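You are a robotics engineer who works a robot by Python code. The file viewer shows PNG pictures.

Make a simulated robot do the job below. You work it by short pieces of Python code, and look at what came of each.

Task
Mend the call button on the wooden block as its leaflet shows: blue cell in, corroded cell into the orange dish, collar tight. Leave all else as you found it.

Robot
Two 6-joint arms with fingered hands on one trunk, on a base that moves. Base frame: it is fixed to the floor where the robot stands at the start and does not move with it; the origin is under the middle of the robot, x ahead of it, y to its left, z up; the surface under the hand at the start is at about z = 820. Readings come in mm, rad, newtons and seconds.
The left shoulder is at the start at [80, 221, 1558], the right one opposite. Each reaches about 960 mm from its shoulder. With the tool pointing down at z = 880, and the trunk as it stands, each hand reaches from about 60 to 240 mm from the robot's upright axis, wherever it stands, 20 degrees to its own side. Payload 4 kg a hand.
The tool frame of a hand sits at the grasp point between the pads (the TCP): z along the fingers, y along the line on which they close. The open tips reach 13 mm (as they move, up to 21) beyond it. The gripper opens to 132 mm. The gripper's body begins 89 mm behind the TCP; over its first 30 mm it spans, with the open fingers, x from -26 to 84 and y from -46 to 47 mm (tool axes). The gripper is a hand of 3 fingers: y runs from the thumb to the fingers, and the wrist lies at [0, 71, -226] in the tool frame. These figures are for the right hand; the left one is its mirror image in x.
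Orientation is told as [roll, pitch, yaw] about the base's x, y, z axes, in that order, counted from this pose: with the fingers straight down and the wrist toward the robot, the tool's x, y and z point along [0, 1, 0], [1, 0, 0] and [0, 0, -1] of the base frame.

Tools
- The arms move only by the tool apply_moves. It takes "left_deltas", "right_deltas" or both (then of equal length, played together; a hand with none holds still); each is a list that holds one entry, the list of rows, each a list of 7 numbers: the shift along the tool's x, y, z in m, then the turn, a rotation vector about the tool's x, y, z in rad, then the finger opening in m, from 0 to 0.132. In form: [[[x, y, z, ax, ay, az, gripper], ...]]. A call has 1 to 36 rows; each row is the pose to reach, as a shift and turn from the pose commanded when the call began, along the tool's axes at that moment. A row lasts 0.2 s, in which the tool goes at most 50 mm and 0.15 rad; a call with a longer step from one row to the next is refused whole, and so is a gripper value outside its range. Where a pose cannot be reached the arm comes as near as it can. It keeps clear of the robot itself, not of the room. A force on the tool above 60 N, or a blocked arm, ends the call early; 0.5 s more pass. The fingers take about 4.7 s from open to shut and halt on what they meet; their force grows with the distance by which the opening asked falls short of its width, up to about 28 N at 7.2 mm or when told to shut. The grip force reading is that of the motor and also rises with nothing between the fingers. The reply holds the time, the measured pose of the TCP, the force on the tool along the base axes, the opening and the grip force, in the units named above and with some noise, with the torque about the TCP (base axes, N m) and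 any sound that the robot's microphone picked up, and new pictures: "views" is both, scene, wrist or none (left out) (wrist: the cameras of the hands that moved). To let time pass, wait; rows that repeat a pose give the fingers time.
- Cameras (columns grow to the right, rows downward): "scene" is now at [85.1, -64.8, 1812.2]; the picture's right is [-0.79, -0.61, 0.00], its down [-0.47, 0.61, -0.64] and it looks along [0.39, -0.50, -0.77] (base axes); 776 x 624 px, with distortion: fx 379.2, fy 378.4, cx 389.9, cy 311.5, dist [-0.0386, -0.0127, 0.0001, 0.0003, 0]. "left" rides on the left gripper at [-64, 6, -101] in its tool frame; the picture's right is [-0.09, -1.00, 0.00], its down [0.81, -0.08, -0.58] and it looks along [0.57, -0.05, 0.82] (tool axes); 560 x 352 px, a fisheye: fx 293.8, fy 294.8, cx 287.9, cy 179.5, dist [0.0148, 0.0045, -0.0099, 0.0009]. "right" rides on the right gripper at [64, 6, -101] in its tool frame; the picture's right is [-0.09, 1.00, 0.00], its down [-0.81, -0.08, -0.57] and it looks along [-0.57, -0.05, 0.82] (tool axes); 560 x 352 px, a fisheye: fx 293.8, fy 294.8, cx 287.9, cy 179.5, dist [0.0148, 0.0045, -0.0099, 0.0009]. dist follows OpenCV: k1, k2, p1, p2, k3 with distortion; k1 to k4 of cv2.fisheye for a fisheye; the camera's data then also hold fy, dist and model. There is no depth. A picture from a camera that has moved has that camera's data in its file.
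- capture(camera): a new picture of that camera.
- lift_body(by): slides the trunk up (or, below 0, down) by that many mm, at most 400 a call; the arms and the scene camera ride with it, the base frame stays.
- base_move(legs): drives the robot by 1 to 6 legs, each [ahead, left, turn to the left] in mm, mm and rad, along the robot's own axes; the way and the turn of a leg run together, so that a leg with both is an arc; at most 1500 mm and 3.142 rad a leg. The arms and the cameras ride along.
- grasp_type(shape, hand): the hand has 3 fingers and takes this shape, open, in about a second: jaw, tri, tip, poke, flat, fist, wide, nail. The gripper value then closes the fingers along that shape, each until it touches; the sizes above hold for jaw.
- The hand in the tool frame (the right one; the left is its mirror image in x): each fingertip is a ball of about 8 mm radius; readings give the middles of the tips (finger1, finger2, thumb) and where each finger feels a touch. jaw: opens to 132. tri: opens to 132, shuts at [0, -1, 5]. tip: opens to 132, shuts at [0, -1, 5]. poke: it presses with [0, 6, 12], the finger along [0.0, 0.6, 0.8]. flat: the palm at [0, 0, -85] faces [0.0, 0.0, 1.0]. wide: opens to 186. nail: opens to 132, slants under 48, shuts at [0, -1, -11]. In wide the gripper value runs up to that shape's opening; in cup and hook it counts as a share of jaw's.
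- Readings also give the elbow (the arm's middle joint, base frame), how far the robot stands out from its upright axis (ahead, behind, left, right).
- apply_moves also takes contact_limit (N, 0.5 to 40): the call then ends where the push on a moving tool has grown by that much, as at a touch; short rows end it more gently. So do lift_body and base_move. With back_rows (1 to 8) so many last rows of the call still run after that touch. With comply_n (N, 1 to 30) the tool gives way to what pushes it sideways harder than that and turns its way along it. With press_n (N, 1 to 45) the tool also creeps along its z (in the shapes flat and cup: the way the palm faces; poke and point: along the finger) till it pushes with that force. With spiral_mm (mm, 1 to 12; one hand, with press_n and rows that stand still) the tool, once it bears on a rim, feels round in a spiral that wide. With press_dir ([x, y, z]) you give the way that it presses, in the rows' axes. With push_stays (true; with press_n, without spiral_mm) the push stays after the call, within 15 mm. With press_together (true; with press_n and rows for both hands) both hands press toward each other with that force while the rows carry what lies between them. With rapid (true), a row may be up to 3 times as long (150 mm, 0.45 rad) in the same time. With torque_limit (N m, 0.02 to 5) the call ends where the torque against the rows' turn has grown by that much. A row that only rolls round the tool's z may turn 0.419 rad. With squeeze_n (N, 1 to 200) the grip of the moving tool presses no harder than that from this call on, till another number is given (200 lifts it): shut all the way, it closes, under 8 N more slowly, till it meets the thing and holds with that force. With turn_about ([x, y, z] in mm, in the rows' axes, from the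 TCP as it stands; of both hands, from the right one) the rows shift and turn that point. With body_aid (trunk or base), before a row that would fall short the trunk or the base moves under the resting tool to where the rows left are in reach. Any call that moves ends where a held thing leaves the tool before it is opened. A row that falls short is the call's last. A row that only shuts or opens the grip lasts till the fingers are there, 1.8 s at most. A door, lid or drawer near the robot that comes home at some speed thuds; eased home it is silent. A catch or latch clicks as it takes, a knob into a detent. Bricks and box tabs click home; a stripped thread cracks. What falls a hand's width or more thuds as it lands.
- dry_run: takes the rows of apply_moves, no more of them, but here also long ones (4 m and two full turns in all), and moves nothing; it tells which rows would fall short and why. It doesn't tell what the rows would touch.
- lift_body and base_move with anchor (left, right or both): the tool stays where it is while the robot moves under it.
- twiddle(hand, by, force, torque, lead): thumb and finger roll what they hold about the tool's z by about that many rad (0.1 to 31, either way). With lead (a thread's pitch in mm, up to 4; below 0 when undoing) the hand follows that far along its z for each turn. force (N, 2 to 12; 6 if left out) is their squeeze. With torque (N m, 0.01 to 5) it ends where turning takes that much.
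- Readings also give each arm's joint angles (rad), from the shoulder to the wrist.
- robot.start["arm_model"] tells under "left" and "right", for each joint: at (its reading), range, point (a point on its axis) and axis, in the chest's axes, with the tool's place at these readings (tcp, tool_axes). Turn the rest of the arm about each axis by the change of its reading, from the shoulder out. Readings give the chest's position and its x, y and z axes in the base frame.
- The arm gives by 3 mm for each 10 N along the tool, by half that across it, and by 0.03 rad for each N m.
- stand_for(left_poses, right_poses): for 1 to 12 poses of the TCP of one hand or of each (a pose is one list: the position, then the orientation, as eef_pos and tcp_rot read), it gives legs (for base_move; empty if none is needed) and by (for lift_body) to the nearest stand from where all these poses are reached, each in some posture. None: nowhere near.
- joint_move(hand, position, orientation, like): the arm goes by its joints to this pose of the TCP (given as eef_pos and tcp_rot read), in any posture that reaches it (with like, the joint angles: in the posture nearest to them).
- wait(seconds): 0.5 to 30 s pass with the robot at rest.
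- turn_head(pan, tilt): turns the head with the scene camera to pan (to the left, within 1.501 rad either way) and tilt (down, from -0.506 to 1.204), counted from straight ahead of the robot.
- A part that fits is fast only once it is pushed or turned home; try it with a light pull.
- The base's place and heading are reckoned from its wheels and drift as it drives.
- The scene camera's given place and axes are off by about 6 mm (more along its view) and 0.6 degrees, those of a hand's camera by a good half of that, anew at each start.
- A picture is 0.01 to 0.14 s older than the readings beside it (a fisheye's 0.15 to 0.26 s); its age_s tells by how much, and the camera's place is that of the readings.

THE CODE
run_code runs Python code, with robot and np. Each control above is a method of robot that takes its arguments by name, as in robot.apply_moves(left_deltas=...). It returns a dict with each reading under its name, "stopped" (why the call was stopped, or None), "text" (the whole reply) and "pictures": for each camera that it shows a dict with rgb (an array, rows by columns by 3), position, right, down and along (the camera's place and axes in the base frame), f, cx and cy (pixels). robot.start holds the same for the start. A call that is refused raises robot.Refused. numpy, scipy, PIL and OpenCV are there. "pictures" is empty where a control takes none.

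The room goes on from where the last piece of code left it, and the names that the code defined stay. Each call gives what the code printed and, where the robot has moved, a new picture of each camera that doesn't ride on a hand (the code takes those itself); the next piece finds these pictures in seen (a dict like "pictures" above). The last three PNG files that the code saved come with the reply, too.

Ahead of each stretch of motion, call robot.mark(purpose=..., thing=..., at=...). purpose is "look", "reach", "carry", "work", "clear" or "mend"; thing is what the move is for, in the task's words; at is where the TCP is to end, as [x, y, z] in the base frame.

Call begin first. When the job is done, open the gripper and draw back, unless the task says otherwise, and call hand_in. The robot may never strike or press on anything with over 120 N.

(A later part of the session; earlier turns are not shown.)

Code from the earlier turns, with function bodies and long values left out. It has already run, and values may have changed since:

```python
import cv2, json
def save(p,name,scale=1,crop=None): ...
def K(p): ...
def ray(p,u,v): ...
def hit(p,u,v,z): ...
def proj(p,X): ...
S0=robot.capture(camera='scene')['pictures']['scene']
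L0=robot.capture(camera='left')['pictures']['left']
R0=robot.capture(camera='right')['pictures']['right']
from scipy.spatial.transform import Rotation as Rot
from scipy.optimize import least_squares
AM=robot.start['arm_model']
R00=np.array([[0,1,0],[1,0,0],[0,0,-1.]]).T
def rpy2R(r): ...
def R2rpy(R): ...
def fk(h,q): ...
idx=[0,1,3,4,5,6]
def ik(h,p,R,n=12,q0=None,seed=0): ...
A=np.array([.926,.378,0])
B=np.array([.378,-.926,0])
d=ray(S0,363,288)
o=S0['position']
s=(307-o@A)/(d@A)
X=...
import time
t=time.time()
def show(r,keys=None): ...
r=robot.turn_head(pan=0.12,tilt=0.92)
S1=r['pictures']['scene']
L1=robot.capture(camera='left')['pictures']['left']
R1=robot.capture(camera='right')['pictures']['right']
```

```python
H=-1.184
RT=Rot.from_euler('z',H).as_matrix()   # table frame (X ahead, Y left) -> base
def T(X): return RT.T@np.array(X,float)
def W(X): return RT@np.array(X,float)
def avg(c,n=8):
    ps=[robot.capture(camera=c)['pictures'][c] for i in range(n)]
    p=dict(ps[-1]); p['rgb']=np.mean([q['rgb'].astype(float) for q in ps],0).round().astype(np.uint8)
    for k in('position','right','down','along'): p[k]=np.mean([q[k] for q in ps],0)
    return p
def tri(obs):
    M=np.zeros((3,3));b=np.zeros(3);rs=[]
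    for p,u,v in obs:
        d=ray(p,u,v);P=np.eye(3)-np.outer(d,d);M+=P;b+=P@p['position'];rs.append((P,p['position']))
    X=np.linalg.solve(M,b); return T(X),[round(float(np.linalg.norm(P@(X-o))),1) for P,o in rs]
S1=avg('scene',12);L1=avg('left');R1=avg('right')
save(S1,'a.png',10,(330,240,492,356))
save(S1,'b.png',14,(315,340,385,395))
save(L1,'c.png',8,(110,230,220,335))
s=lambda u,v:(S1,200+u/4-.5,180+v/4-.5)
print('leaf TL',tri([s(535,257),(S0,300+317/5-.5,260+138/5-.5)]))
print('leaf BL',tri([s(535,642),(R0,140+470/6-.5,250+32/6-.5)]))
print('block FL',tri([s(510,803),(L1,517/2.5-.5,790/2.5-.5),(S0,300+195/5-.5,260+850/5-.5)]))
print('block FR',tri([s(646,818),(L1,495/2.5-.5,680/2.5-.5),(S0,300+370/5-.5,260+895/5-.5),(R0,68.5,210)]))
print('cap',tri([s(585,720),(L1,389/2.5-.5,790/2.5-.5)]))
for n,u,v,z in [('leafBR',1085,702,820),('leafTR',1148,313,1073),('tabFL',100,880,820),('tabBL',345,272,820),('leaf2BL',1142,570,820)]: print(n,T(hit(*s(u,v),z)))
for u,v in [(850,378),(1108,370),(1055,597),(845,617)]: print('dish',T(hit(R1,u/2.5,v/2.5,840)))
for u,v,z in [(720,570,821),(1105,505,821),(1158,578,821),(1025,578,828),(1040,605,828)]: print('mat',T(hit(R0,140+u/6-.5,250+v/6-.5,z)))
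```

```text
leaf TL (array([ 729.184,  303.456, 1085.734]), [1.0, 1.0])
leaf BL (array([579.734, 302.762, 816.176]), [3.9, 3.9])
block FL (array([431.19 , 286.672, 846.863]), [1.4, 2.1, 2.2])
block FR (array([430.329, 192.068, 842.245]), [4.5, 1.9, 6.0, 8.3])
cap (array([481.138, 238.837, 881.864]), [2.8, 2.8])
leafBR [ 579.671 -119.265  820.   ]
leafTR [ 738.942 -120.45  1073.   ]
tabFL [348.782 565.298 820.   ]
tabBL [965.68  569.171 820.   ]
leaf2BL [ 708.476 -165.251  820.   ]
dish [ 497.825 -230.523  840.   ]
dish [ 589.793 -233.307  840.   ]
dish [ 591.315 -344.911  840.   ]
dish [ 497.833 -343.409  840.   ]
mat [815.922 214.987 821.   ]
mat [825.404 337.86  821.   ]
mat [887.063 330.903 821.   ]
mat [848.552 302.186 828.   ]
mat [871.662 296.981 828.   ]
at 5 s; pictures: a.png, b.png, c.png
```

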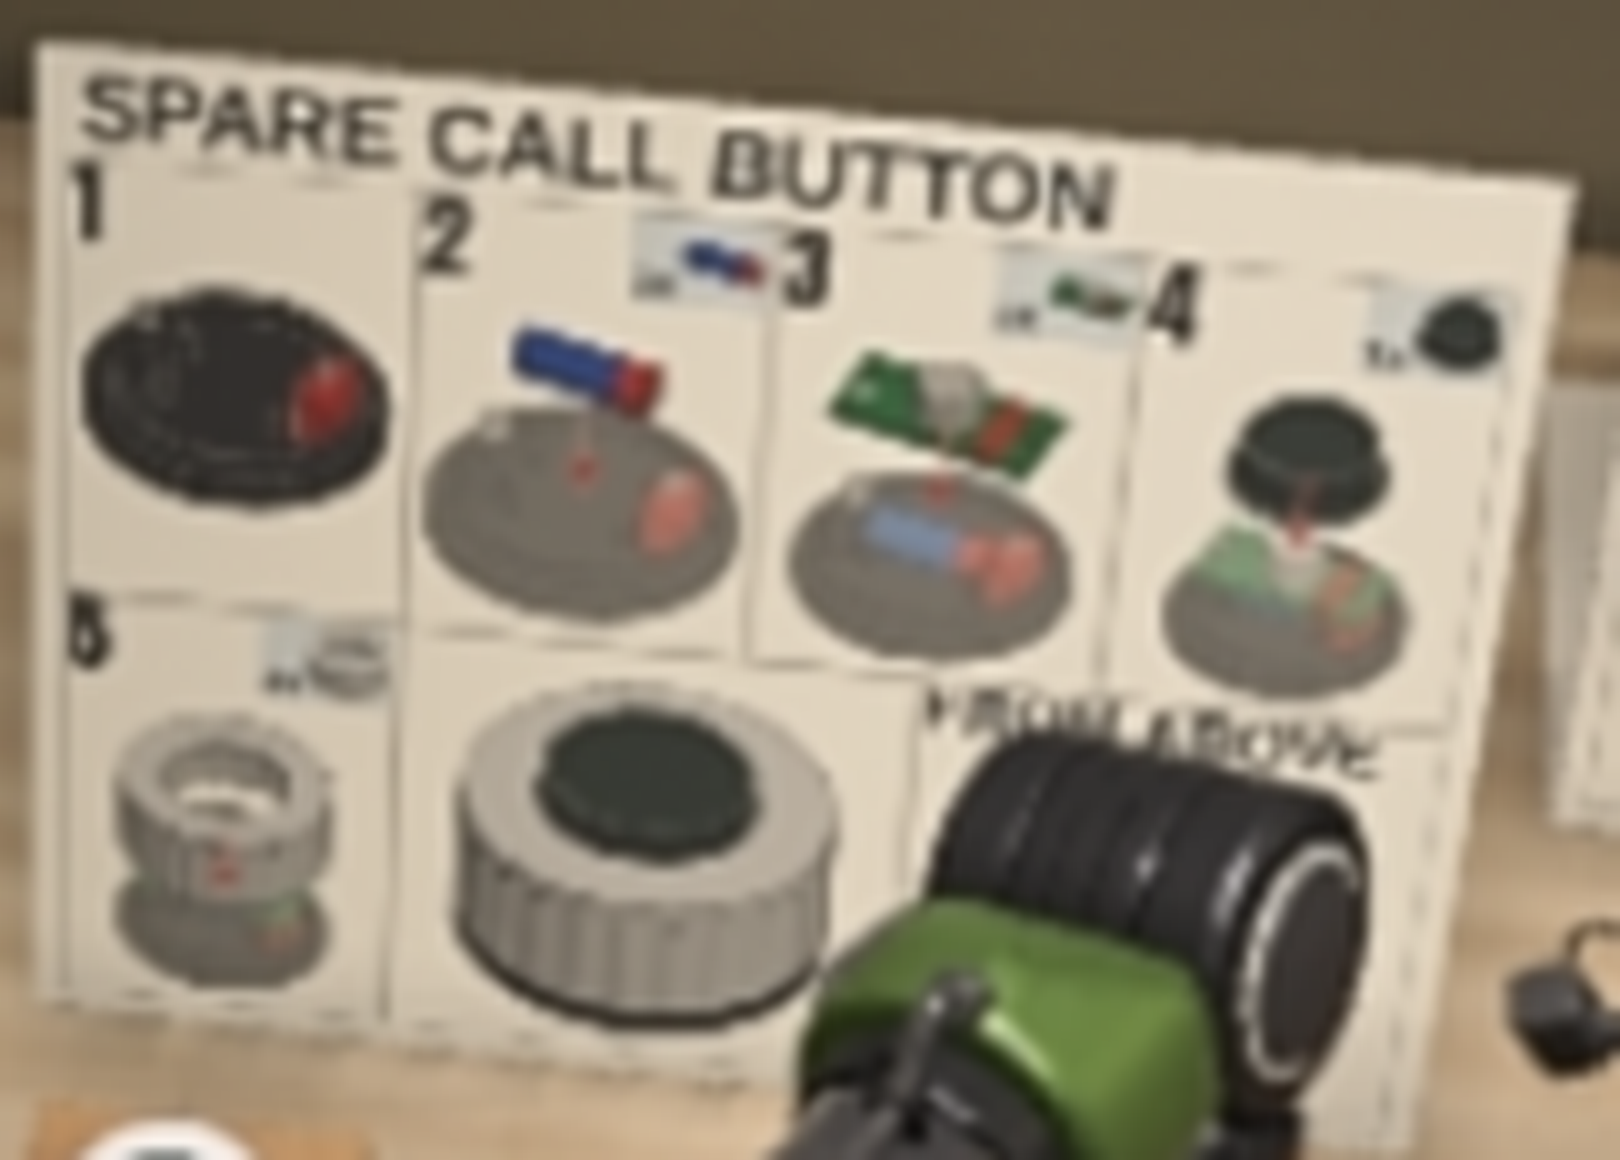

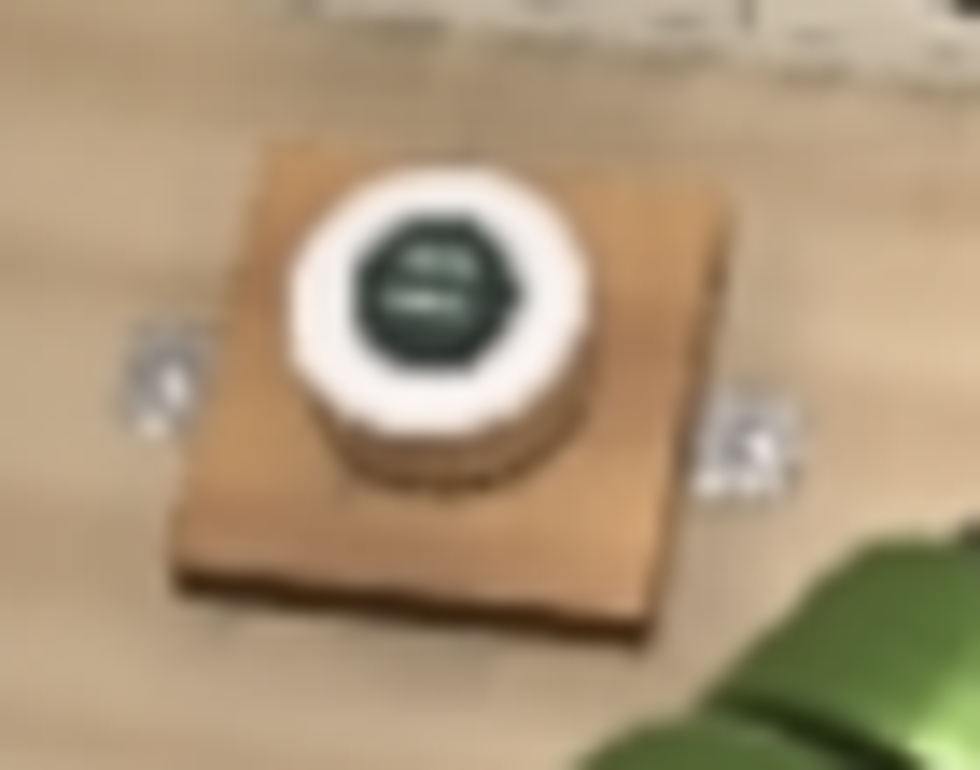

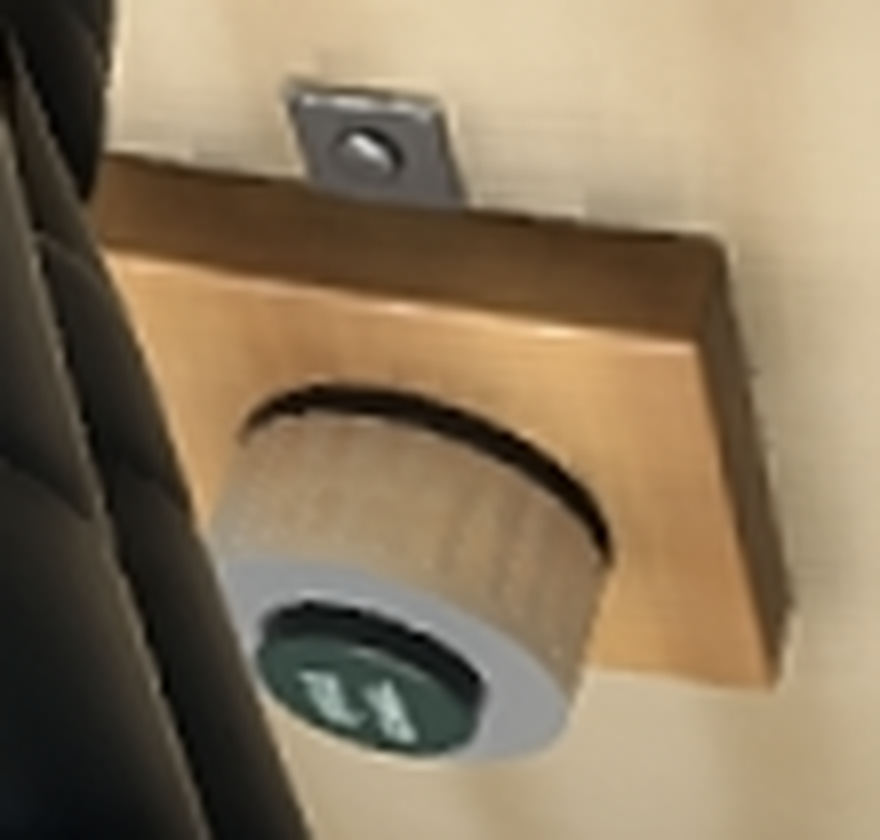

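```python
def gam(p,g=.5):
    q=dict(p);q['rgb']=(255*(p['rgb']/255.)**g).astype(np.uint8);return q
save(gam(S1),'a.png',3,(180,200,776,624))
r=robot.capture(camera='left');print([k for k in r])
print('robot T',T([-12.2,144.8,0]))
print('estop',tri([(S1,359,566),(L1,1000/2.5,256/2.5)]))
for u,v in [(1160,280),(1212,85),(935,250),(1150,355)]: print('base',T(hit(L1,u/2.5,v/2.5,230)))
print('wall corner',tri([(S1,283,243),(S0,312,268)]), T(hit(S1,255,600,0)),T(hit(S1,275,500,0)))
# back wall from the corner line, at Y=602
for p,u,v in [(S1,205,5),(S1,250,150),(S1,280,235),(S0,255,5),(S0,300,220)]:
    d=T(ray(p,u,v));o=T(p['position']);print(o+d*(605-o[1])/d[1])
def Rz(yaw,roll=0,pitch=0): return rpy2R([roll,pitch,yaw])
def ikA(h,P,R,st,q0=None):
    c=np.array([st[0]+3,st[1],1558.4+st[2]])
    s=ik(h,np.array(P)-c,R,n=1 if q0 is not None else 6,q0=q0)
    s=[q for q in s if q[5]<0]
    return s[0] if s else None
for st in [(130,180,25),(160,180,25),(160,140,25),(130,120,25)]:
    print(st)
    for yaw in (-3,-2.5,-1.5,-1,-.5,0,.5,1.5,2.2):
        q=ikA('left',[480,238,860],Rz(yaw),st);print('  ',yaw,None if q is None else q.round(2))
    for dz in(-100,-150,-200,-250):
        q=ikA('left',[860,300,830],Rz(np.pi/2),(st[0],st[1],dz));print('  blue',dz,None if q is None else q.round(2))
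```

```text
['stopped', 'text', 'taken', 'pictures']
robot T [-138.705   43.323    0.   ]
estop (array([ 26.335, 162.958, 299.831]), [0.2, 0.2])
base [-241.937  176.811  230.   ]
base [-232.937  -85.461  230.   ]
base [ 77.588 190.15  230.   ]
base [-270.563  284.991  230.   ]
wall corner (array([1006.397,  604.203,  810.086]), [10.7, 10.7]) [-133.51   567.279    0.   ] [233.853 593.031   0.   ]
[ 978.319  605.    1573.834]
[ 989.226  605.    1198.957]
[1018.138  605.     832.186]
[ 983.859  605.    1628.67 ]
[ 984.384  605.    1055.802]
(130, 180, 25)
   -3 [-0.71 -0.25  0.    1.55 -0.65 -0.92 -1.98]
   -2.5 [-0.77 -0.17  0.    1.48 -0.72 -1.27 -1.53]
   -1.5 [-0.7   0.01  0.    1.3  -0.49 -1.81 -0.79]
   -1 [-0.63  0.06  0.    1.24 -0.26 -1.96 -0.39]
   -0.5 [-0.54  0.08  0.    1.22  0.03 -2.    0.04]
   0 [-0.45  0.05  0.    1.25  0.3  -1.94  0.46]
   0.5 [-0.37 -0.01  0.    1.32  0.53 -1.78  0.86]
   1.5 [-0.33 -0.18  0.    1.5   0.73 -1.21  1.6 ]
   2.2 [-0.44 -0.28  0.    1.58  0.49 -0.73  2.37]
  blue -100 None
  blue -150 None
  blue -200 [-0.05  0.97  0.    0.33  0.72 -1.34  1.44]
  blue -250 [-0.05  0.87  0.    0.7   0.7  -1.54  1.6 ]
(160, 180, 25)
   -3 [-0.79 -0.3   0.    1.6  -0.68 -0.96 -1.9 ]
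   -2.5 [-0.84 -0.22  0.    1.53 -0.72 -1.32 -1.47]
   -1.5 [-0.76 -0.05  0.    1.37 -0.46 -1.84 -0.74]
   -1 [-0.68 -0.01  0.    1.32 -0.22 -1.98 -0.34]
   -0.5 [-0.58  0.01  0.    1.31  0.06 -2.01  0.08]
   0 [-0.48 -0.02  0.    1.33  0.33 -1.94  0.5 ]
   0.5 [-0.41 -0.08  0.    1.4   0.54 -1.77  0.89]
   1.5 [-0.36 -0.25  0.    1.56  0.73 -1.18  1.62]
   2.2 [-0.49 -0.35  0.    1.63  0.45 -0.69  2.43]
  blue -100 None
  blue -150 [-0.05  0.84  0.    0.45  0.72 -1.33  1.43]
  blue -200 [-0.05  0.74  0.    0.78  0.7  -1.5   1.58]
  blue -250 [-0.05  0.73  0.    0.95  0.7  -1.63  1.68]
(160, 140, 25)
   -3 [-0.67 -0.37  0.    1.65 -0.65 -0.87 -2.01]
   -2.5 [-0.73 -0.29  0.    1.59 -0.73 -1.24 -1.54]
   -1.5 [-0.67 -0.12  0.    1.44 -0.51 -1.8  -0.83]
   -1 [-0.58 -0.07  0.    1.39 -0.29 -1.96 -0.44]
   -0.5 None
   0 [-0.38 -0.07  0.    1.38  0.26 -1.97  0.4 ]
   0.5 [-0.29 -0.12  0.    1.44  0.49 -1.82  0.79]
   1.5 [-0.21 -0.28  0.    1.58  0.73 -1.28  1.5 ]
   2.2 [-0.32 -0.39  0.    1.66  0.57 -0.76  2.21]
  blue -100 None
  blue -150 [ 0.01  0.83  0.    0.46  0.71 -1.37  1.38]
  blue -200 [ 0.01  0.74  0.    0.78  0.7  -1.55  1.53]
  blue -250 [ 0.01  0.73  0.    0.96  0.7  -1.67  1.63]
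(130, 120, 25)
   -3 [-0.52 -0.33  0.    1.62 -0.58 -0.79 -2.17]
   -2.5 [-0.6  -0.26  0.    1.57 -0.72 -1.16 -1.65]
   -1.5 [-0.56 -0.09  0.    1.41 -0.55 -1.75 -0.92]
   -1 [-0.49 -0.03  0.    1.34 -0.34 -1.93 -0.53]
   -0.5 [-0.39  0.    0.    1.31 -0.08 -2.01 -0.12]
   0 [-0.29 -0.01  0.    1.32  0.21 -1.98  0.31]
   0.5 [-0.21 -0.05  0.    1.37  0.45 -1.86  0.72]
   1.5 [-0.12 -0.22  0.    1.53  0.72 -1.34  1.44]
   2.2 [-0.2  -0.33  0.    1.62  0.62 -0.84  2.09]
  blue -100 None
  blue -150 None
  blue -200 [ 0.04  0.97  0.    0.34  0.71 -1.4   1.37]
  blue -250 [ 0.04  0.87  0.    0.7   0.7  -1.6   1.53]
at 5 s; pictures: a.png
```

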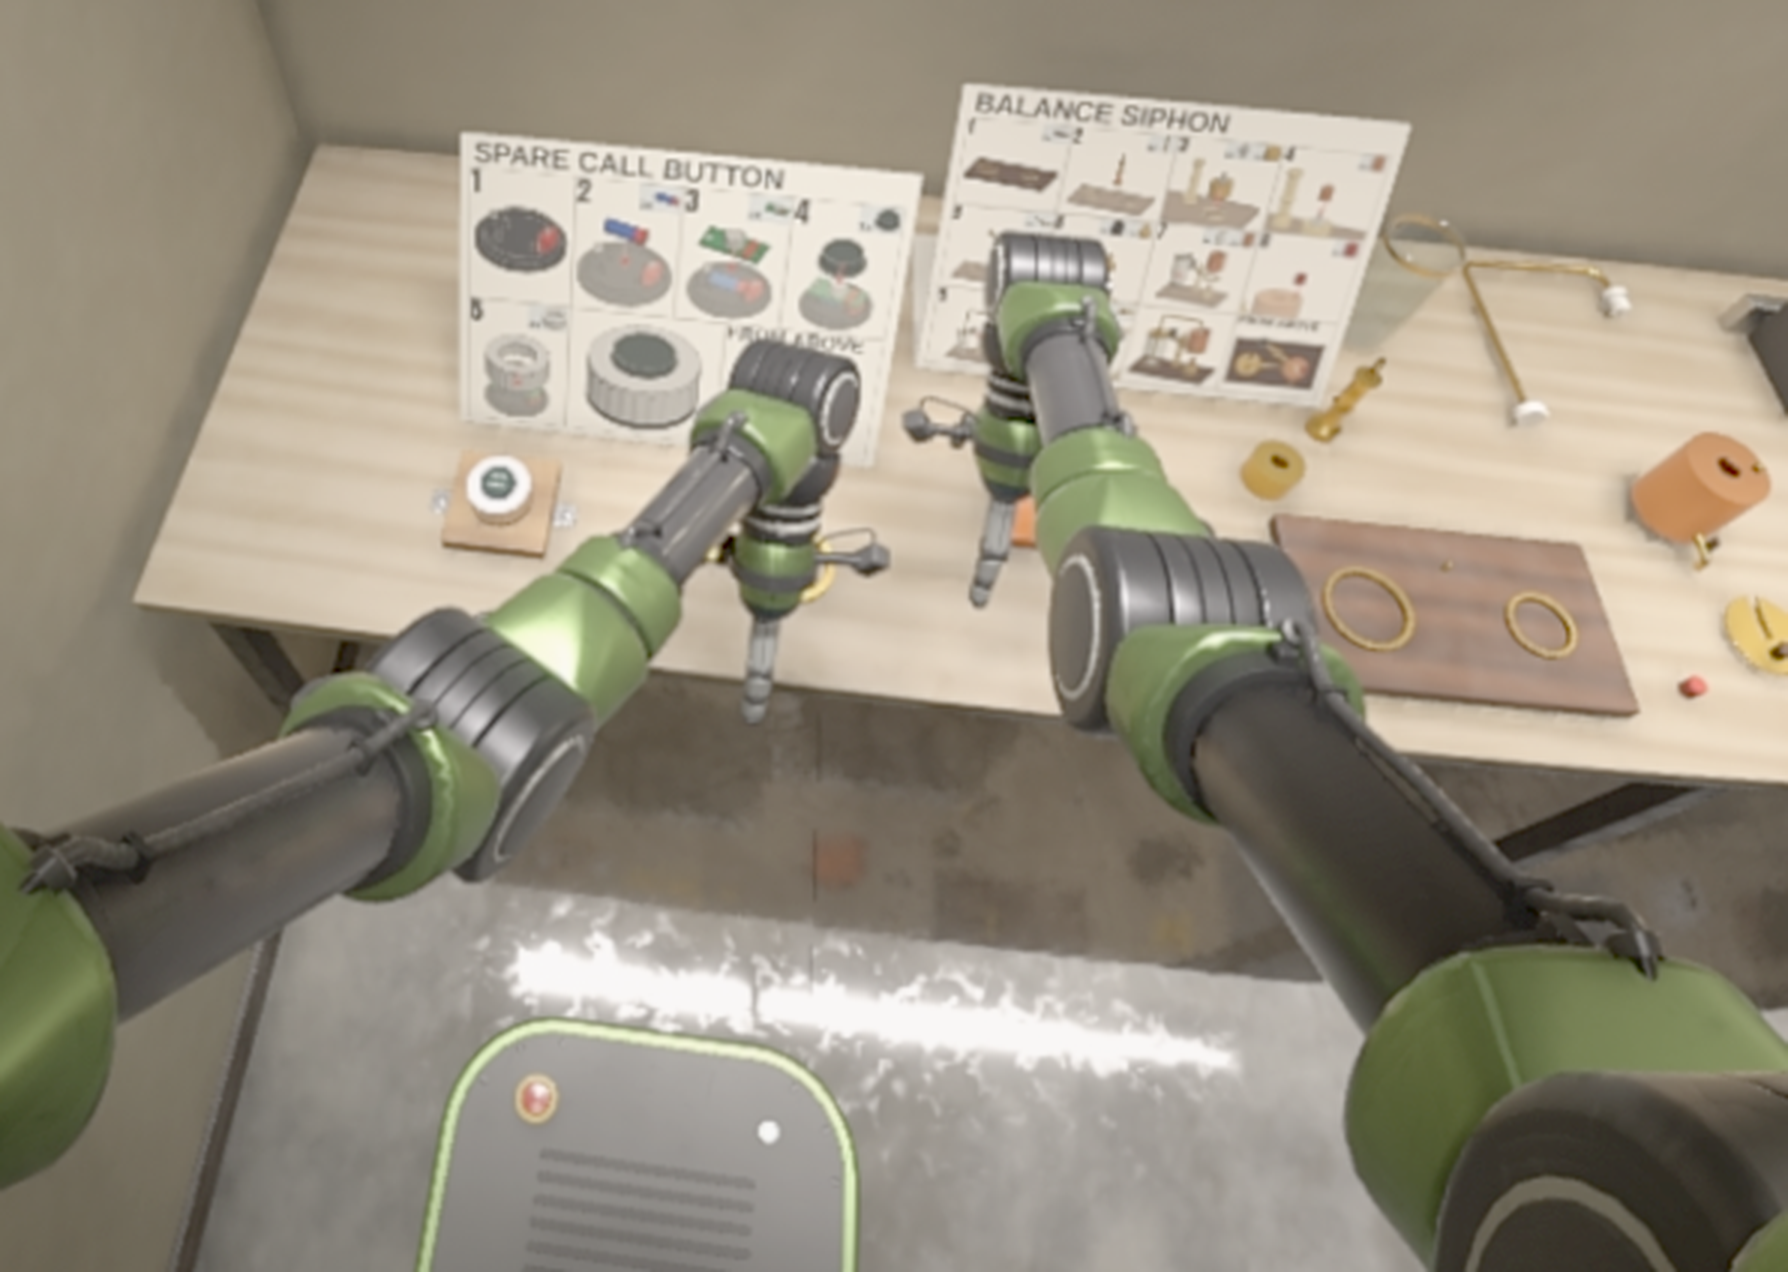

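```python
last=robot.turn_head.__self__ if False else None
ST=(145,210)
for dz in (0,25):
  for z in (855,875):
    print(dz,z,[None if (q:=ikA('left',[480,238,z],Rz(y),(*ST,dz))) is None else round(q[5],3) for y in(-3.3,-1,-.65,-.3,2.1)])
qL=ikA('left',[480,238,935],Rz(-3.0),(*ST,25));qR=ikA('right',[400,-10,965],Rz(2.7),(*ST,25));print(qL,qR)
qL0=np.array([-0.506,0.508,0.0,0.89,0.349,-2.007,0.555]);qR0=np.array([0.0,0.682,0.0,0.641,0.0,-2.019,-0.002])
cmd={'left':(T([130.0,-324.9,925.0]),Rz(-1.184-H)),'right':(T([7.7,-492.7,942.4]),Rz(-1.184-H))}
grip={'left':132,'right':132}
def ease(n,a=.25):
    t=np.linspace(0,1,2001);v=np.minimum(1,np.minimum(t,1-t)/a);v=v*v*(3-2*v)*.85+.15;s=np.cumsum(v);s=(s-s[0])/(s[-1]-s[0])
    return np.interp(np.arange(1,n+1)/n,t,s)
def rows(h,poses):
    P0,Q0=cmd[h]
    return [[[*map(float,Q0.T@(np.array(P)-P0)/1000),*map(float,Rot.from_matrix(Q0.T@Q).as_rotvec()),float(g)/1000] for P,Q,g in poses]]
def jpath(h,q0,q1,P1,Q1,g1,n):
    P0,Q0=cmd[h];a,Ra,_=fk(h,q0);b,Rb,_=fk(h,q1);out=[]
    e0=Rot.from_matrix(Q0@Ra.T).as_rotvec();e1=Rot.from_matrix(Q1@Rb.T).as_rotvec()
    for s in ease(n):
        p,R,_=fk(h,q0+(q1-q0)*s)
        out.append((p+(P0-a)*(1-s)+(np.array(P1)-b)*s,Rot.from_rotvec(e0*(1-s)+e1*s).as_matrix()@R,grip[h]+(g1-grip[h])*s))
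    return out
D=np.array([ST[0]+138.7,ST[1]-43.3,25])
pl=jpath('left',qL0,qL,np.array([480,238,935])-D,Rz(-3.0),88,30);pr=jpath('right',qR0,qR,np.array([400,-10,965])-D,Rz(2.7),100,30)
for a,b in list(zip(pl,pr))[::3]: print(a[0].round(),R2rpy(a[1]).round(2),b[0].round(),R2rpy(b[1]).round(2))
print(robot.dry_run(left_deltas=rows('left',pl),right_deltas=rows('right',pr))['text'])
```

```text
0 855 [np.float64(-0.838), None, None, None, np.float64(-0.781)]
0 875 [np.float64(-0.888), None, None, None, np.float64(-0.833)]
25 855 [np.float64(-0.776), np.float64(-1.955), np.float64(-1.98), np.float64(-1.955), np.float64(-0.716)]
25 875 [np.float64(-0.826), None, None, None, np.float64(-0.768)]
[-0.832 -0.273  0.     1.801 -0.614 -1.168 -2.027] [-0.263 -0.716  0.     2.145 -0.54  -0.939 -2.223]
[350.  -3. 924.] [-0.01 -0.01 -0.02] [ 459. -177.  940.] [ 0.01 -0.01  0.01]
[349. -11. 914.] [-0.06 -0.07 -0.12] [ 453. -167.  921.] [ 0.04 -0.07  0.12]
[343. -27. 900.] [-0.13 -0.22 -0.37] [ 433. -146.  888.] [ 0.09 -0.19  0.36]
[327. -41. 890.] [-0.14 -0.38 -0.72] [ 396. -125.  861.] [ 0.09 -0.32  0.68]
[301. -47. 886.] [-0.06 -0.49 -1.12] [ 347. -111.  847.] [ 0.03 -0.4   1.04]
[270. -41. 884.] [ 0.06 -0.51 -1.57] [ 291. -107.  844.] [-0.05 -0.41  1.42]
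[239. -23. 884.] [ 0.16 -0.43 -2.02] [ 233. -114.  854.] [-0.12 -0.34  1.81]
[213.   7. 888.] [ 0.18 -0.28 -2.42] [ 180. -132.  875.] [-0.13 -0.23  2.16]
[199.  43. 897.] [ 0.11 -0.11 -2.76] [ 139. -157.  908.] [-0.08 -0.1   2.48]
[196.  66. 907.] [ 0.03 -0.02 -2.95] [ 120. -173.  933.] [-0.02 -0.02  2.66]
every row is in reach
left fingertips at the last pose, as now bent (base frame): [[113.0, -82.0, 907.0], [92.0, -94.0, 907.0], [178.0, -217.0, 908.0]]
right fingertips at the last pose, as now bent (base frame): [[-128.0, -99.0, 937.0], [-104.0, -100.0, 937.0], [-124.0, -249.0, 938.0]]
at 5 s; pictures: scene
```

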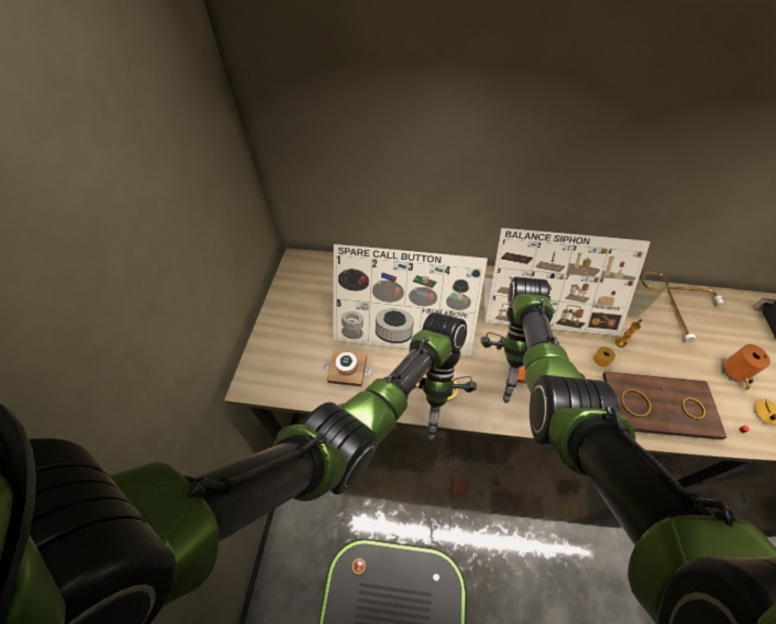

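```python
ST=(130,230)
for z in (860,870,880):
    print(z,[None if (q:=ikA('left',[480,238,z],Rz(y),(*ST,27))) is None else float(round(q[5],3)) for y in(-3.3,-1,-.65,-.3,2.1)])
def path(h,wps,g1=None,speed=38,rs=.13,n=None,bump=0,blend=25,gs=(0,1),ea=.3):
    """wps: list of (P,yaw) ; rounded polyline with easing. yaw unwrapped, kept in yawc"""
    Ps=[cmd[h][0]]+[np.array(w[0],float) for w in wps]; Ys=[yawc[h]]+[w[1] for w in wps]
    V=np.c_[np.array(Ps),Ys]; sc=np.array([1,1,1,speed/rs])
    L=np.r_[0,np.cumsum([max(np.linalg.norm(d[:3]),abs(d[3]),1e-6) for d in np.diff(V*sc,axis=0)])]
    u=np.linspace(0,L[-1],1001); X=np.stack([np.interp(u,L,V[:,i]) for i in range(4)],1)
    k=min(int(blend/L[-1]*1000),400)
    if len(wps)>1 and k>0:
        Xp=np.r_[2*X[0]-X[k:0:-1],X,2*X[-1]-X[-2:-k-2:-1]]
        X=np.stack([np.convolve(Xp[:,i],np.ones(2*k+1)/(2*k+1),'valid') for i in range(4)],1)
    g0=grip[h]; g1=g0 if g1 is None else g1
    for m in ([n] if n else range(2,200)):
        out=[]
        for j,s in enumerate(ease(m,ea)):
            x=[np.interp(s*L[-1],u,X[:,i]) for i in range(4)]
            Q=Rz(x[3])
            if np.any(bump): Q=Rot.from_rotvec(np.array(bump)*np.sin(np.pi*s**.7)).as_matrix()@Q
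            out.append((np.array(x[:3]),Q,g0+(g1-g0)*np.clip(((j+1)/m-gs[0])/(gs[1]-gs[0]),0,1)))
        pp=[cmd[h]]+out
        if n or all(np.linalg.norm(a[0]-b[0])<=speed and Rot.from_matrix(a[1].T@b[1]).magnitude()<=rs for a,b in zip(pp,pp[1:])): break
    return out
yawc={'left':0.,'right':0.}
def meas(r,h): return T(r[h+'_eef_pos']),RT.T@rpy2R(r[h+'_tcp_rot'])
def yaw_near(Q,y0): y=R2rpy(Q)[2]; return y+2*np.pi*round((y0-y)/(2*np.pi))
def rep(r,h):
    P,Q=meas(r,h)
    print(h,'t',r['t'],'P',P.round(1),'rpy',R2rpy(Q).round(3),'F',T(r[h+'_wrist_force']).round(1),'M',T(r[h+'_ft_torque']).round(2),'gap',r[h+'_finger_gap'],'gf',r[h+'_finger_force'],'stop',r['stopped'])
    for k in r:
        if k not in robot.start and k not in('pictures','text'): print('   ',k,':',r[k])
def go(left=None,right=None,quiet=False,**kw):
    global last
    ps={h:p for h,p in(('left',left),('right',right)) if p is not None}
    N=len(next(iter(ps.values())))
    for i in range(0,N,36):
        r=robot.apply_moves(**{h+'_deltas':rows(h,p[i:i+36]) for h,p in ps.items()},**kw); last=r
        for h,p in ps.items():
            seg=p[i:i+36]; ys=[]; y=yawc[h]
            for e in seg: y=yaw_near(e[1],y); ys.append(y)
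            if r['stopped']:
                P,Q=meas(r,h); j=int(np.argmin([np.linalg.norm(P-e[0])+100*Rot.from_matrix(Q.T@e[1]).magnitude() for e in seg]))
                cmd[h]=(P,Q); yawc[h]=yaw_near(Q,ys[j]); grip[h]=seg[j][2]
            else:
                cmd[h]=(np.array(seg[-1][0],float),seg[-1][1]); yawc[h]=ys[-1]; grip[h]=seg[-1][2]
                if 'press_n' in kw or 'comply_n' in kw: cmd[h]=meas(r,h)
        if r['stopped']: break
    if not quiet:
        for h in ps: rep(r,h)
    return r
D=np.array([ST[0]+138.7,ST[1]-43.3,0])
up=np.array([0,0,27])
pl=path('left',[(np.array([480,238,935])-D-up,-3.0)],88,n=36,bump=[0,-.2,0]);pr=path('right',[(np.array([410,-40,965])-D-up,2.7)],90,n=36,bump=[0,-.35,0])
for a,b in list(zip(pl,pr))[::4]: print(a[0].round(),R2rpy(a[1]).round(2),b[0].round(),R2rpy(b[1]).round(2))
print(robot.dry_run(left_deltas=rows('left',pl),right_deltas=rows('right',pr))['text'])
```

```text
860 [-0.798, -1.948, -1.97, -1.943, -0.718]
870 [-0.823, -1.983, -2.005, -1.977, -0.745]
880 [-0.848, None, None, -2.007, -0.772]
[349.  -2. 925.] [ 0.   -0.02 -0.02] [ 457. -179.  942.] [-0.   -0.03  0.02]
[342.   1. 924.] [ 0.01 -0.08 -0.16] [ 442. -181.  942.] [-0.02 -0.14  0.15]
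[327.   7. 922.] [ 0.08 -0.14 -0.5 ] [ 406. -187.  942.] [-0.12 -0.25  0.46]
[306.  15. 920.] [ 0.16 -0.12 -0.95] [ 359. -194.  941.] [-0.26 -0.23  0.88]
[286.  23. 917.] [ 0.19 -0.03 -1.39] [ 312. -201.  940.] [-0.32 -0.1   1.27]
[265.  31. 915.] [ 0.15  0.04 -1.83] [ 265. -208.  940.] [-0.28  0.02  1.65]
[244.  39. 912.] [ 0.08  0.07 -2.28] [ 217. -215.  939.] [-0.16  0.08  2.05]
[225.  46. 910.] [ 0.02  0.04 -2.69] [ 174. -222.  938.] [-0.05  0.06  2.42]
[214.  50. 908.] [ 0.    0.01 -2.93] [ 149. -226.  938.] [-0.01  0.02  2.64]
left hand would fall short: row 5, 6, 7, 8, 9, 10, 11, 12, 13, 14, 15, 16, 17, 18, 19, 20, 21, 22, 23, 24, 25 (row 5: joint 5 at its end (1 is at the shoulder); short by 5.0 mm and 0.07 rad; another posture of the arm reaches the last pose; with body_aid the robot looks for a place from which the rows are in reach)
right hand would fall short: row 2, 3, 4, 5, 6, 7, 8, 9, 10, 11, 12, 13, 14, 15, 16, 17, 18, 19, 20, 21, 22 (row 2: joint 5 at its end (1 is at the shoulder); short by 5.0 mm and 0.052 rad; another posture of the arm reaches the last pose; with body_aid the robot looks for a place from which the rows are in reach)
left fingertips at the last pose, as now bent (base frame): [[100.0, -104.0, 905.0], [79.0, -116.0, 905.0], [165.0, -238.0, 906.0]]
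right fingertips at the last pose, as now bent (base frame): [[-165.0, -141.0, 935.0], [-141.0, -143.0, 935.0], [-161.0, -291.0, 936.0]]
at 5 s; pictures: scene
```

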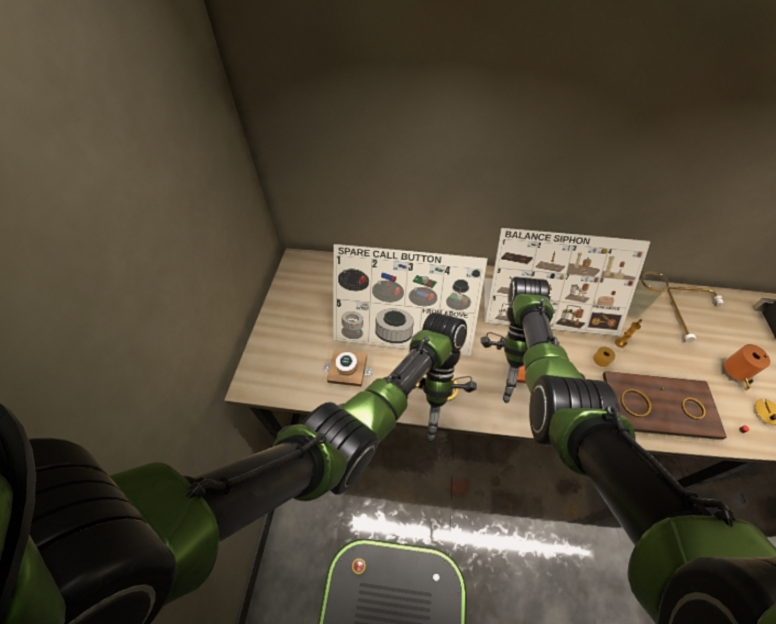

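```python
def chest(r): return T(r['chest position']), RT.T@np.array(r['chest axes']).T
def soft(h,poses,q0,c,Rc,lim=-1.95):
    rg=np.array(AM[h]['range'])[idx].copy(); q=np.array(q0,float); out=[];qs=[]
    p,R,_=fk(h,q); eP=cmd[h][0]-(c+Rc@p); eR=cmd[h][1]@(Rc@R).T
    for j,(P,Q,g) in enumerate(poses):
        rg[4,0]=min(lim,q0[5]+.012*(j+1))
        def f(x):
            qq=np.zeros(7);qq[idx]=x;p,R,_=fk(h,qq)
            return np.r_[(c+Rc@p+eP-P)/5,Rot.from_matrix(eR@Rc@R@Q.T).as_rotvec()]
        s=least_squares(f,np.clip(q[idx],rg[:,0]+1e-4,rg[:,1]-1e-4),bounds=(rg[:,0],rg[:,1]))
        q=np.zeros(7);q[idx]=s.x;qs.append(q)
        out.append((P,Rot.from_matrix(eR@Rc@fk(h,q)[1]).as_matrix() if s.cost>1e-7 else Q,g))
    return out,np.array(qs)
c,Rc=chest({'chest position':[-13.7,141.9,1558.4],'chest axes':[[0.3796,-0.9251,-0.003],[0.9251,0.3796,0.0009],[0.0003,-0.0031,1.0]]})
pl,ql=soft('left',path('left',[(np.array([480,238,935])-D-up,-3.0)],88,n=32,bump=[0,-.15,0],ea=.2),qL0,c,Rc)
pr,qr=soft('right',path('right',[(np.array([440,-50,960])-D-up,2.5)],90,n=32,bump=[0,-.2,0],ea=.2),qR0,c,Rc)
for a,b in list(zip(pl,pr))[::3]: print(a[0].round(),R2rpy(a[1]).round(2),b[0].round(),R2rpy(b[1]).round(2))
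print(ql[-1],qr[-1], c+Rc@fk('right',qr[-1])[2][3])
for p in(pl,pr): print(max(Rot.from_matrix(a[1].T@b[1]).magnitude() for a,b in zip(p,p[1:])))
print(robot.dry_run(left_deltas=rows('left',pl),right_deltas=rows('right',pr))['text'])
```

```text
[349.  -2. 925.] [-0.01 -0.05  0.01] [ 457. -179.  942.] [0.   0.03 0.02]
[342.   1. 924.] [-0.03 -0.21 -0.11] [ 443. -182.  942.] [0.01 0.13 0.14]
[328.   6. 922.] [ 0.04 -0.32 -0.47] [ 413. -188.  941.] [0.05 0.24 0.37]
[312.  13. 920.] [ 0.14 -0.29 -0.88] [ 380. -195.  940.] [0.12 0.36 0.62]
[296.  19. 918.] [ 0.18 -0.17 -1.23] [ 348. -201.  939.] [0.33 0.43 0.93]
[281.  25. 916.] [ 0.14 -0.02 -1.51] [ 315. -208.  938.] [0.55 0.45 1.22]
[265.  31. 915.] [ 0.11  0.03 -1.84] [ 283. -214.  937.] [0.75 0.46 1.48]
[249.  37. 913.] [ 0.07  0.05 -2.18] [ 250. -221.  936.] [0.94 0.45 1.71]
[234.  43. 911.] [ 0.03  0.04 -2.52] [ 218. -227.  935.] [1.13 0.41 1.92]
[219.  48. 909.] [ 0.01  0.02 -2.83] [ 188. -233.  934.] [1.31 0.22 2.02]
[212.  51. 908.] [ 0.    0.   -2.98] [ 173. -236.  933.] [1.39 0.04 2.  ]
[-0.839 -0.217  0.     1.759 -0.617 -1.182 -2.027] [-0.241  0.6    0.     0.035 -0.93  -1.849 -1.95 ] [ 175.005 -119.988 1270.558]
0.13169530316655848
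0.11868766090456496
every row is in reach
left fingertips at the last pose, as now bent (base frame): [[100.0, -104.0, 905.0], [79.0, -116.0, 905.0], [165.0, -238.0, 906.0]]
right fingertips at the last pose, as now bent (base frame): [[-109.0, -189.0, 945.0], [-106.0, -192.0, 921.0], [-209.0, -299.0, 935.0]]
at 5 s; pictures: scene
```

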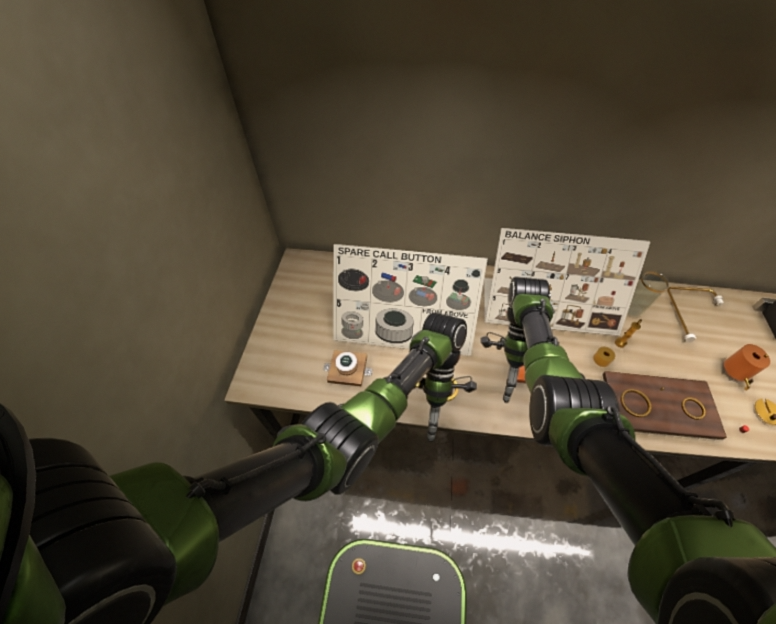

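```python
def wpath(h,q0,P1,Q1,g1,n,c,Rc,qg):
    p,R,_=fk(h,q0); eP=cmd[h][0]-(c+Rc@p); eR=cmd[h][1]@(Rc@R).T
    q1=ik(h,Rc.T@(P1-c-eP),Rc.T@eR.T@Q1,n=1,q0=qg)[0]; q=np.array(q0,float); out=[];qs=[]
    for s in ease(n,.22):
        P=cmd[h][0]+(P1-cmd[h][0])*s; q=q.copy(); q[4:]=(q0+(q1-q0)*s)[4:]
        def f(x):
            qq=q.copy();qq[[0,1,3]]=x;return c+Rc@fk(h,qq)[0]+eP-P
        q[[0,1,3]]=least_squares(f,q[[0,1,3]]).x; qs.append(q)
        out.append((P,Rot.from_matrix(eR@Rc@fk(h,q)[1]).as_matrix(),grip[h]+(g1-grip[h])*s))
    out[-1]=(P1,Q1,g1)
    return out,np.array(qs)
pl,ql=wpath('left',qL0,np.array([480,238,935])-D-up,Rz(-3.0),88,30,c,Rc,qL)
pr,qr=wpath('right',qR0,np.array([440,-50,960])-D-up,Rz(2.5),90,30,c,Rc,qR)
for a,b,x,y in list(zip(pl,pr,ql,qr))[2::3]:
    ca=a[0]+a[1]@[-70,6,-105];cb=b[0]+b[1]@[70,6,-105];wa=a[0]+a[1]@[0,71,-226];wb=b[0]+b[1]@[0,71,-226]
    print(a[0].round(),R2rpy(a[1]).round(2),b[0].round(),R2rpy(b[1]).round(2),'cams',np.linalg.norm(ca-cb).round(),'wrists',np.linalg.norm(wa-wb).round())
print(ql[-1],qr[-1], c+Rc@fk('right',qr[-1])[2][3])
for p in(pl,pr): print(max(Rot.from_matrix(a[1].T@b[1]).magnitude() for a,b in zip(p,p[1:])))
print(robot.dry_run(left_deltas=rows('left',pl),right_deltas=rows('right',pr))['text'])
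```

```text
[345.  -0. 924.] [-0.08 -0.13 -0.06] [ 449. -181.  942.] [0.05 0.09 0.06] cams 141.0 wrists 254.0
[332.   5. 923.] [-0.16 -0.33 -0.26] [ 421. -186.  941.] [0.2  0.16 0.22] cams 177.0 wrists 316.0
[315.  11. 921.] [-0.14 -0.49 -0.55] [ 386. -193.  940.] [0.4  0.13 0.43] cams 219.0 wrists 365.0
[298.  18. 919.] [-0.04 -0.59 -0.92] [ 351. -201.  939.] [0.58 0.02 0.64] cams 265.0 wrists 397.0
[281.  25. 916.] [ 0.1  -0.59 -1.33] [ 315. -208.  938.] [ 0.72 -0.13  0.84] cams 315.0 wrists 416.0
[264.  31. 914.] [ 0.22 -0.51 -1.75] [ 280. -215.  937.] [ 0.82 -0.31  1.06] cams 363.0 wrists 420.0
[246.  38. 912.] [ 0.25 -0.35 -2.15] [ 244. -222.  935.] [ 0.89 -0.5   1.32] cams 404.0 wrists 408.0
[229.  44. 910.] [ 0.19 -0.17 -2.55] [ 209. -229.  934.] [ 0.92 -0.7   1.63] cams 427.0 wrists 382.0
[216.  49. 909.] [ 0.06 -0.04 -2.87] [ 181. -235.  933.] [ 0.92 -0.85  1.91] cams 428.0 wrists 355.0
[211.  51. 908.] [ 0.  0. -3.] [ 171. -237.  933.] [0.  0.  2.5] cams 416.0 wrists 238.0
[-0.839 -0.218  0.     1.759 -0.617 -1.182 -2.027] [ 0.088  1.073  0.    -0.749 -0.431 -0.934 -2.433] [ 285.313 -208.368 1412.851]
0.1553924458812769
1.181593856029637
right hand would fall short: row 8, 9, 10, 11, 12, 13, 14, 15, 16, 17, 18, 19, 20, 21, 22, 23 (row 8: joint 5 at its end (1 is at the shoulder); short by 14.0 mm and 0.087 rad; another posture of the arm reaches the last pose; with body_aid the robot looks for a place from which the rows are in reach)
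left fingertips at the last pose, as now bent (base frame): [[100.0, -104.0, 905.0], [79.0, -116.0, 905.0], [165.0, -238.0, 906.0]]
right fingertips at the last pose, as now bent (base frame): [[-148.0, -173.0, 930.0], [-125.0, -179.0, 930.0], [-174.0, -320.0, 931.0]]
at 5 s; pictures: scene
```

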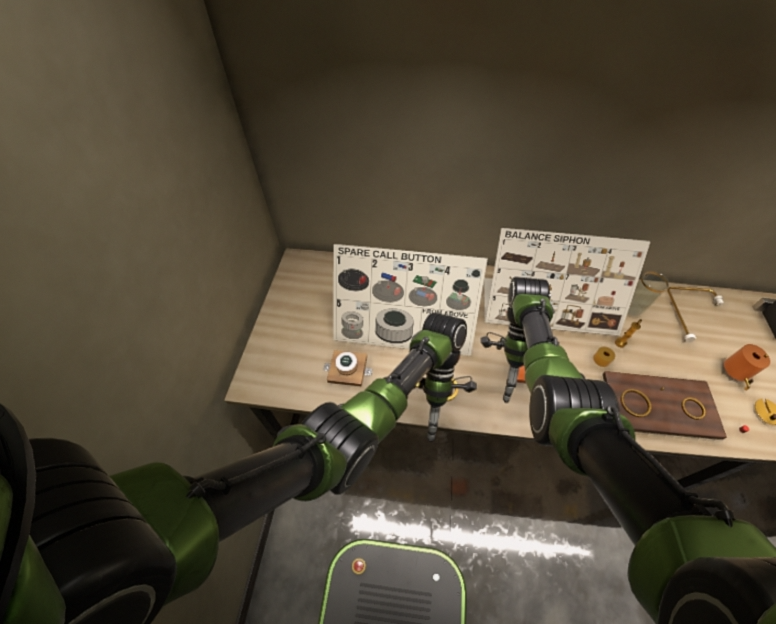

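```python
def wpath(h,q0,P1,Q1,g1,n,c,Rc,qg):
    p,R,_=fk(h,q0); eP=cmd[h][0]-(c+Rc@p); eR=cmd[h][1]@(Rc@R).T
    q1=ik(h,Rc.T@(P1-c-eP),Rc.T@eR.T@Q1,n=1,q0=qg)[0]; out=[];qs=[]
    for s in ease(n,.22):
        P=cmd[h][0]+(P1-cmd[h][0])*s; q=q0+(q1-q0)*s
        def f(x):
            qq=q.copy();qq[[0,3]]=x;return (c+Rc@fk(h,qq)[0]+eP-P)[1:]
        q[[0,3]]=least_squares(f,q[[0,3]]).x; qs.append(q)
        out.append((c+Rc@fk(h,q)[0]+eP,Rot.from_matrix(eR@Rc@fk(h,q)[1]).as_matrix(),grip[h]+(g1-grip[h])*s))
    out[-1]=(P1,Q1,g1)
    return out,np.array(qs)
pl,ql=wpath('left',qL0,np.array([480,238,935])-D-up,Rz(-3.0),88,33,c,Rc,qL)
pr,qr=wpath('right',qR0,np.array([440,-50,960])-D-up,Rz(2.5),90,33,c,Rc,qR)
for a,b,x,y in list(zip(pl,pr,ql,qr))[2::3]:
    ca=a[0]+a[1]@[-70,6,-105];cb=b[0]+b[1]@[70,6,-105];wa=a[0]+a[1]@[0,71,-226];wb=b[0]+b[1]@[0,71,-226]
    print(a[0].round(),R2rpy(a[1]).round(2),b[0].round(),R2rpy(b[1]).round(2),'cams',np.linalg.norm(ca-cb).round(),'wrists',np.linalg.norm(wa-wb).round())
for p in(pl,pr): print(max(Rot.from_matrix(a[1].T@b[1]).magnitude() for a,b in zip(p,p[1:])))
print(robot.dry_run(left_deltas=rows('left',pl),right_deltas=rows('right',pr))['text'])
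```

```text
[362.  -1. 924.] [-0.04 -0.06 -0.04] [ 471. -180.  942.] [ 0.03 -0.08  0.05] cams 118.0 wrists 219.0
[384.   4. 923.] [-0.12 -0.2  -0.17] [ 488. -185.  941.] [ 0.07 -0.25  0.19] cams 126.0 wrists 243.0
[397.  10. 921.] [-0.15 -0.37 -0.39] [ 487. -192.  940.] [ 0.05 -0.43  0.43] cams 148.0 wrists 271.0
[396.  16. 919.] [-0.1  -0.5  -0.68] [ 466. -198.  939.] [-0.05 -0.54  0.73] cams 184.0 wrists 293.0
[382.  22. 917.] [ 0.01 -0.57 -1.03] [ 431. -204.  938.] [-0.18 -0.55  1.06] cams 231.0 wrists 309.0
[359.  28. 916.] [ 0.14 -0.55 -1.42] [ 386. -211.  937.] [-0.28 -0.48  1.37] cams 283.0 wrists 315.0
[328.  34. 914.] [ 0.23 -0.45 -1.81] [ 335. -217.  936.] [-0.32 -0.36  1.66] cams 335.0 wrists 311.0
[291.  40. 912.] [ 0.25 -0.3  -2.19] [ 281. -224.  935.] [-0.28 -0.21  1.92] cams 379.0 wrists 295.0
[251.  45. 910.] [ 0.17 -0.14 -2.58] [ 225. -230.  934.] [-0.17 -0.08  2.2 ] cams 409.0 wrists 269.0
[222.  50. 909.] [ 0.05 -0.03 -2.88] [ 186. -235.  933.] [-0.05 -0.02  2.41] cams 416.0 wrists 246.0
[211.  51. 908.] [ 0.  0. -3.] [ 171. -237.  933.] [0.  0.  2.5] cams 416.0 wrists 238.0
0.14936017798752407
0.1128891961502507
every row is in reach
left fingertips at the last pose, as now bent (base frame): [[100.0, -104.0, 905.0], [79.0, -116.0, 905.0], [165.0, -238.0, 906.0]]
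right fingertips at the last pose, as now bent (base frame): [[-148.0, -173.0, 930.0], [-125.0, -179.0, 930.0], [-174.0, -320.0, 931.0]]
at 5 s; pictures: scene
```

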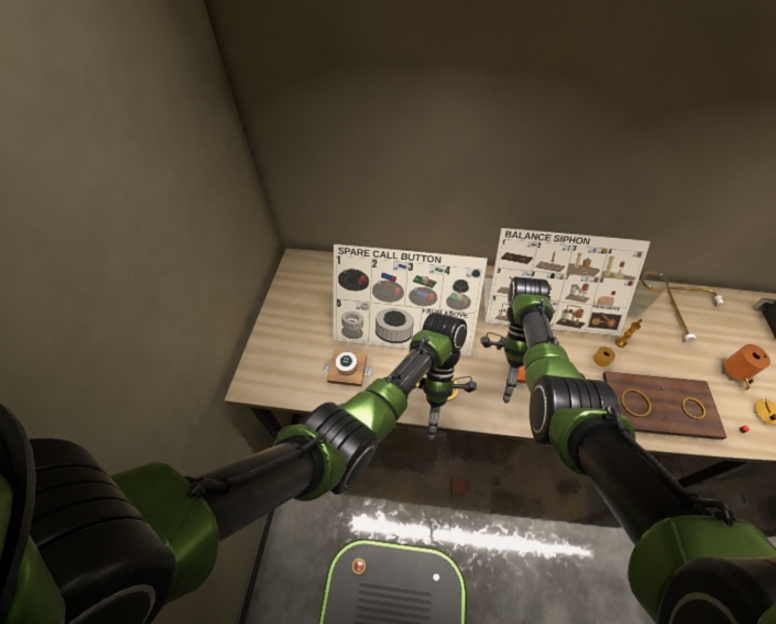

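```python
def mark(p,t,P): robot.mark(purpose=p,thing=t,at=[float(x) for x in W(P).round(1)])
pl,ql=wpath('left',qL0,np.array([480,238,935])-D-up,Rz(-3.0),88,34,c,Rc,qL)
pr,qr=wpath('right',qR0,np.array([440,-50,960])-D-up,Rz(2.5),90,34,c,Rc,qR)
mark('reach','collar of the call button',[480,238,935])
r=robot.lift_body(by=27); rep(r,'left');rep(r,'right');print(r['trunk travel left (down, up)'])
r=go(pl,pr); show(r,['joint','stands','trunk','chest pos'])
ok=not r['stopped'] and meas(r,'left')[0][2]>925 and meas(r,'right')[0][2]>945 and meas(r,'left')[0][0]<225 and meas(r,'right')[0][0]<185
if ok:
    r=robot.base_move(legs=[[float(D[0]),float(D[1]),0]]); last=r
    for h in cmd: cmd[h]=meas(r,h); rep(r,h)
    show(r,['joint','stands','trunk','chest pos','robot'])
    S2=avg('scene');L2=avg('left');R2=avg('right');save(L2,'b.png',2.5);save(R2,'c.png',2.5)
```

```text
left t 5.9 P [347.4  -1.8 951.1] rpy [0.001 0.002 0.004] F [ 0.2 -0.3  0. ] M [-0.03  0.    0.01] gap 132.0 gf 0.1 stop None
right t 5.9 P [ 458.1 -177.7  968.7] rpy [0.003 0.004 0.002] F [ 0.4 -0.4  0. ] M [ 0.    0.   -0.02] gap 131.8 gf 0.0 stop None
[-838.0, 2.0]
left t 13.2 P [209.7  52.6 937.7] rpy [ 0.005  0.    -2.994] F [-0.1 -0.8 -0.7] M [ 0.02 -0.01 -0.03] gap 88.1 gf 0.0 stop None
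    left joints allow a turn about the tool's z of : [0.698, -1.396]
    right joints allow a turn about the tool's z of : [1.571, -0.175]
right t 13.2 P [ 171.1 -237.1  963.4] rpy [-0.003 -0.001  2.505] F [ 0.3 -1.1  0.9] M [-0.02 -0.   -0.05] gap 90.5 gf 0.1 stop None
    left joints allow a turn about the tool's z of : [0.698, -1.396]
    right joints allow a turn about the tool's z of : [1.571, -0.175]
left_joint angles : [-0.833, -0.216, 0.0, 1.758, -0.613, -1.175, -2.032]
right_joint angles : [0.096, -0.552, 0.0, 2.065, -0.422, -0.935, -2.445]
left joints allow a turn about the tool's z of : [0.698, -1.396]
right joints allow a turn about the tool's z of : [1.571, -0.175]
trunk travel left (down, up) : [-838.0, 2.0]
stands out : [428.0, 290.0, 323.0, 353.0]
chest position : [-14.7, 145.1, 1584.6]
left t 15.2 P [482.4 252.9 936.6] rpy [ 0.006 -0.005 -2.991] F [ 0.6 -0.2 -0.4] M [-0.04  0.02  0.01] gap 88.1 gf 0.0 stop None
right t 15.2 P [445.4 -36.7 962.2] rpy [ 0.001 -0.004  2.508] F [-0.4  0.5 -0.6] M [ 0.    0.03 -0.01] gap 90.5 gf 0.1 stop None
left_joint angles : [-0.836, -0.22, 0.0, 1.761, -0.613, -1.178, -2.026]
right_joint angles : [0.099, -0.557, 0.0, 2.07, -0.422, -0.934, -2.447]
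trunk travel left (down, up) : [-838.0, 2.0]
robot x, y, heading : [270.4, -30.0, -1.173]
stands out : [430.0, 290.0, 327.0, 350.0]
chest position : [274.9, -35.9, 1584.9]
at 15 s; pictures: scene, b.png, c.png
```

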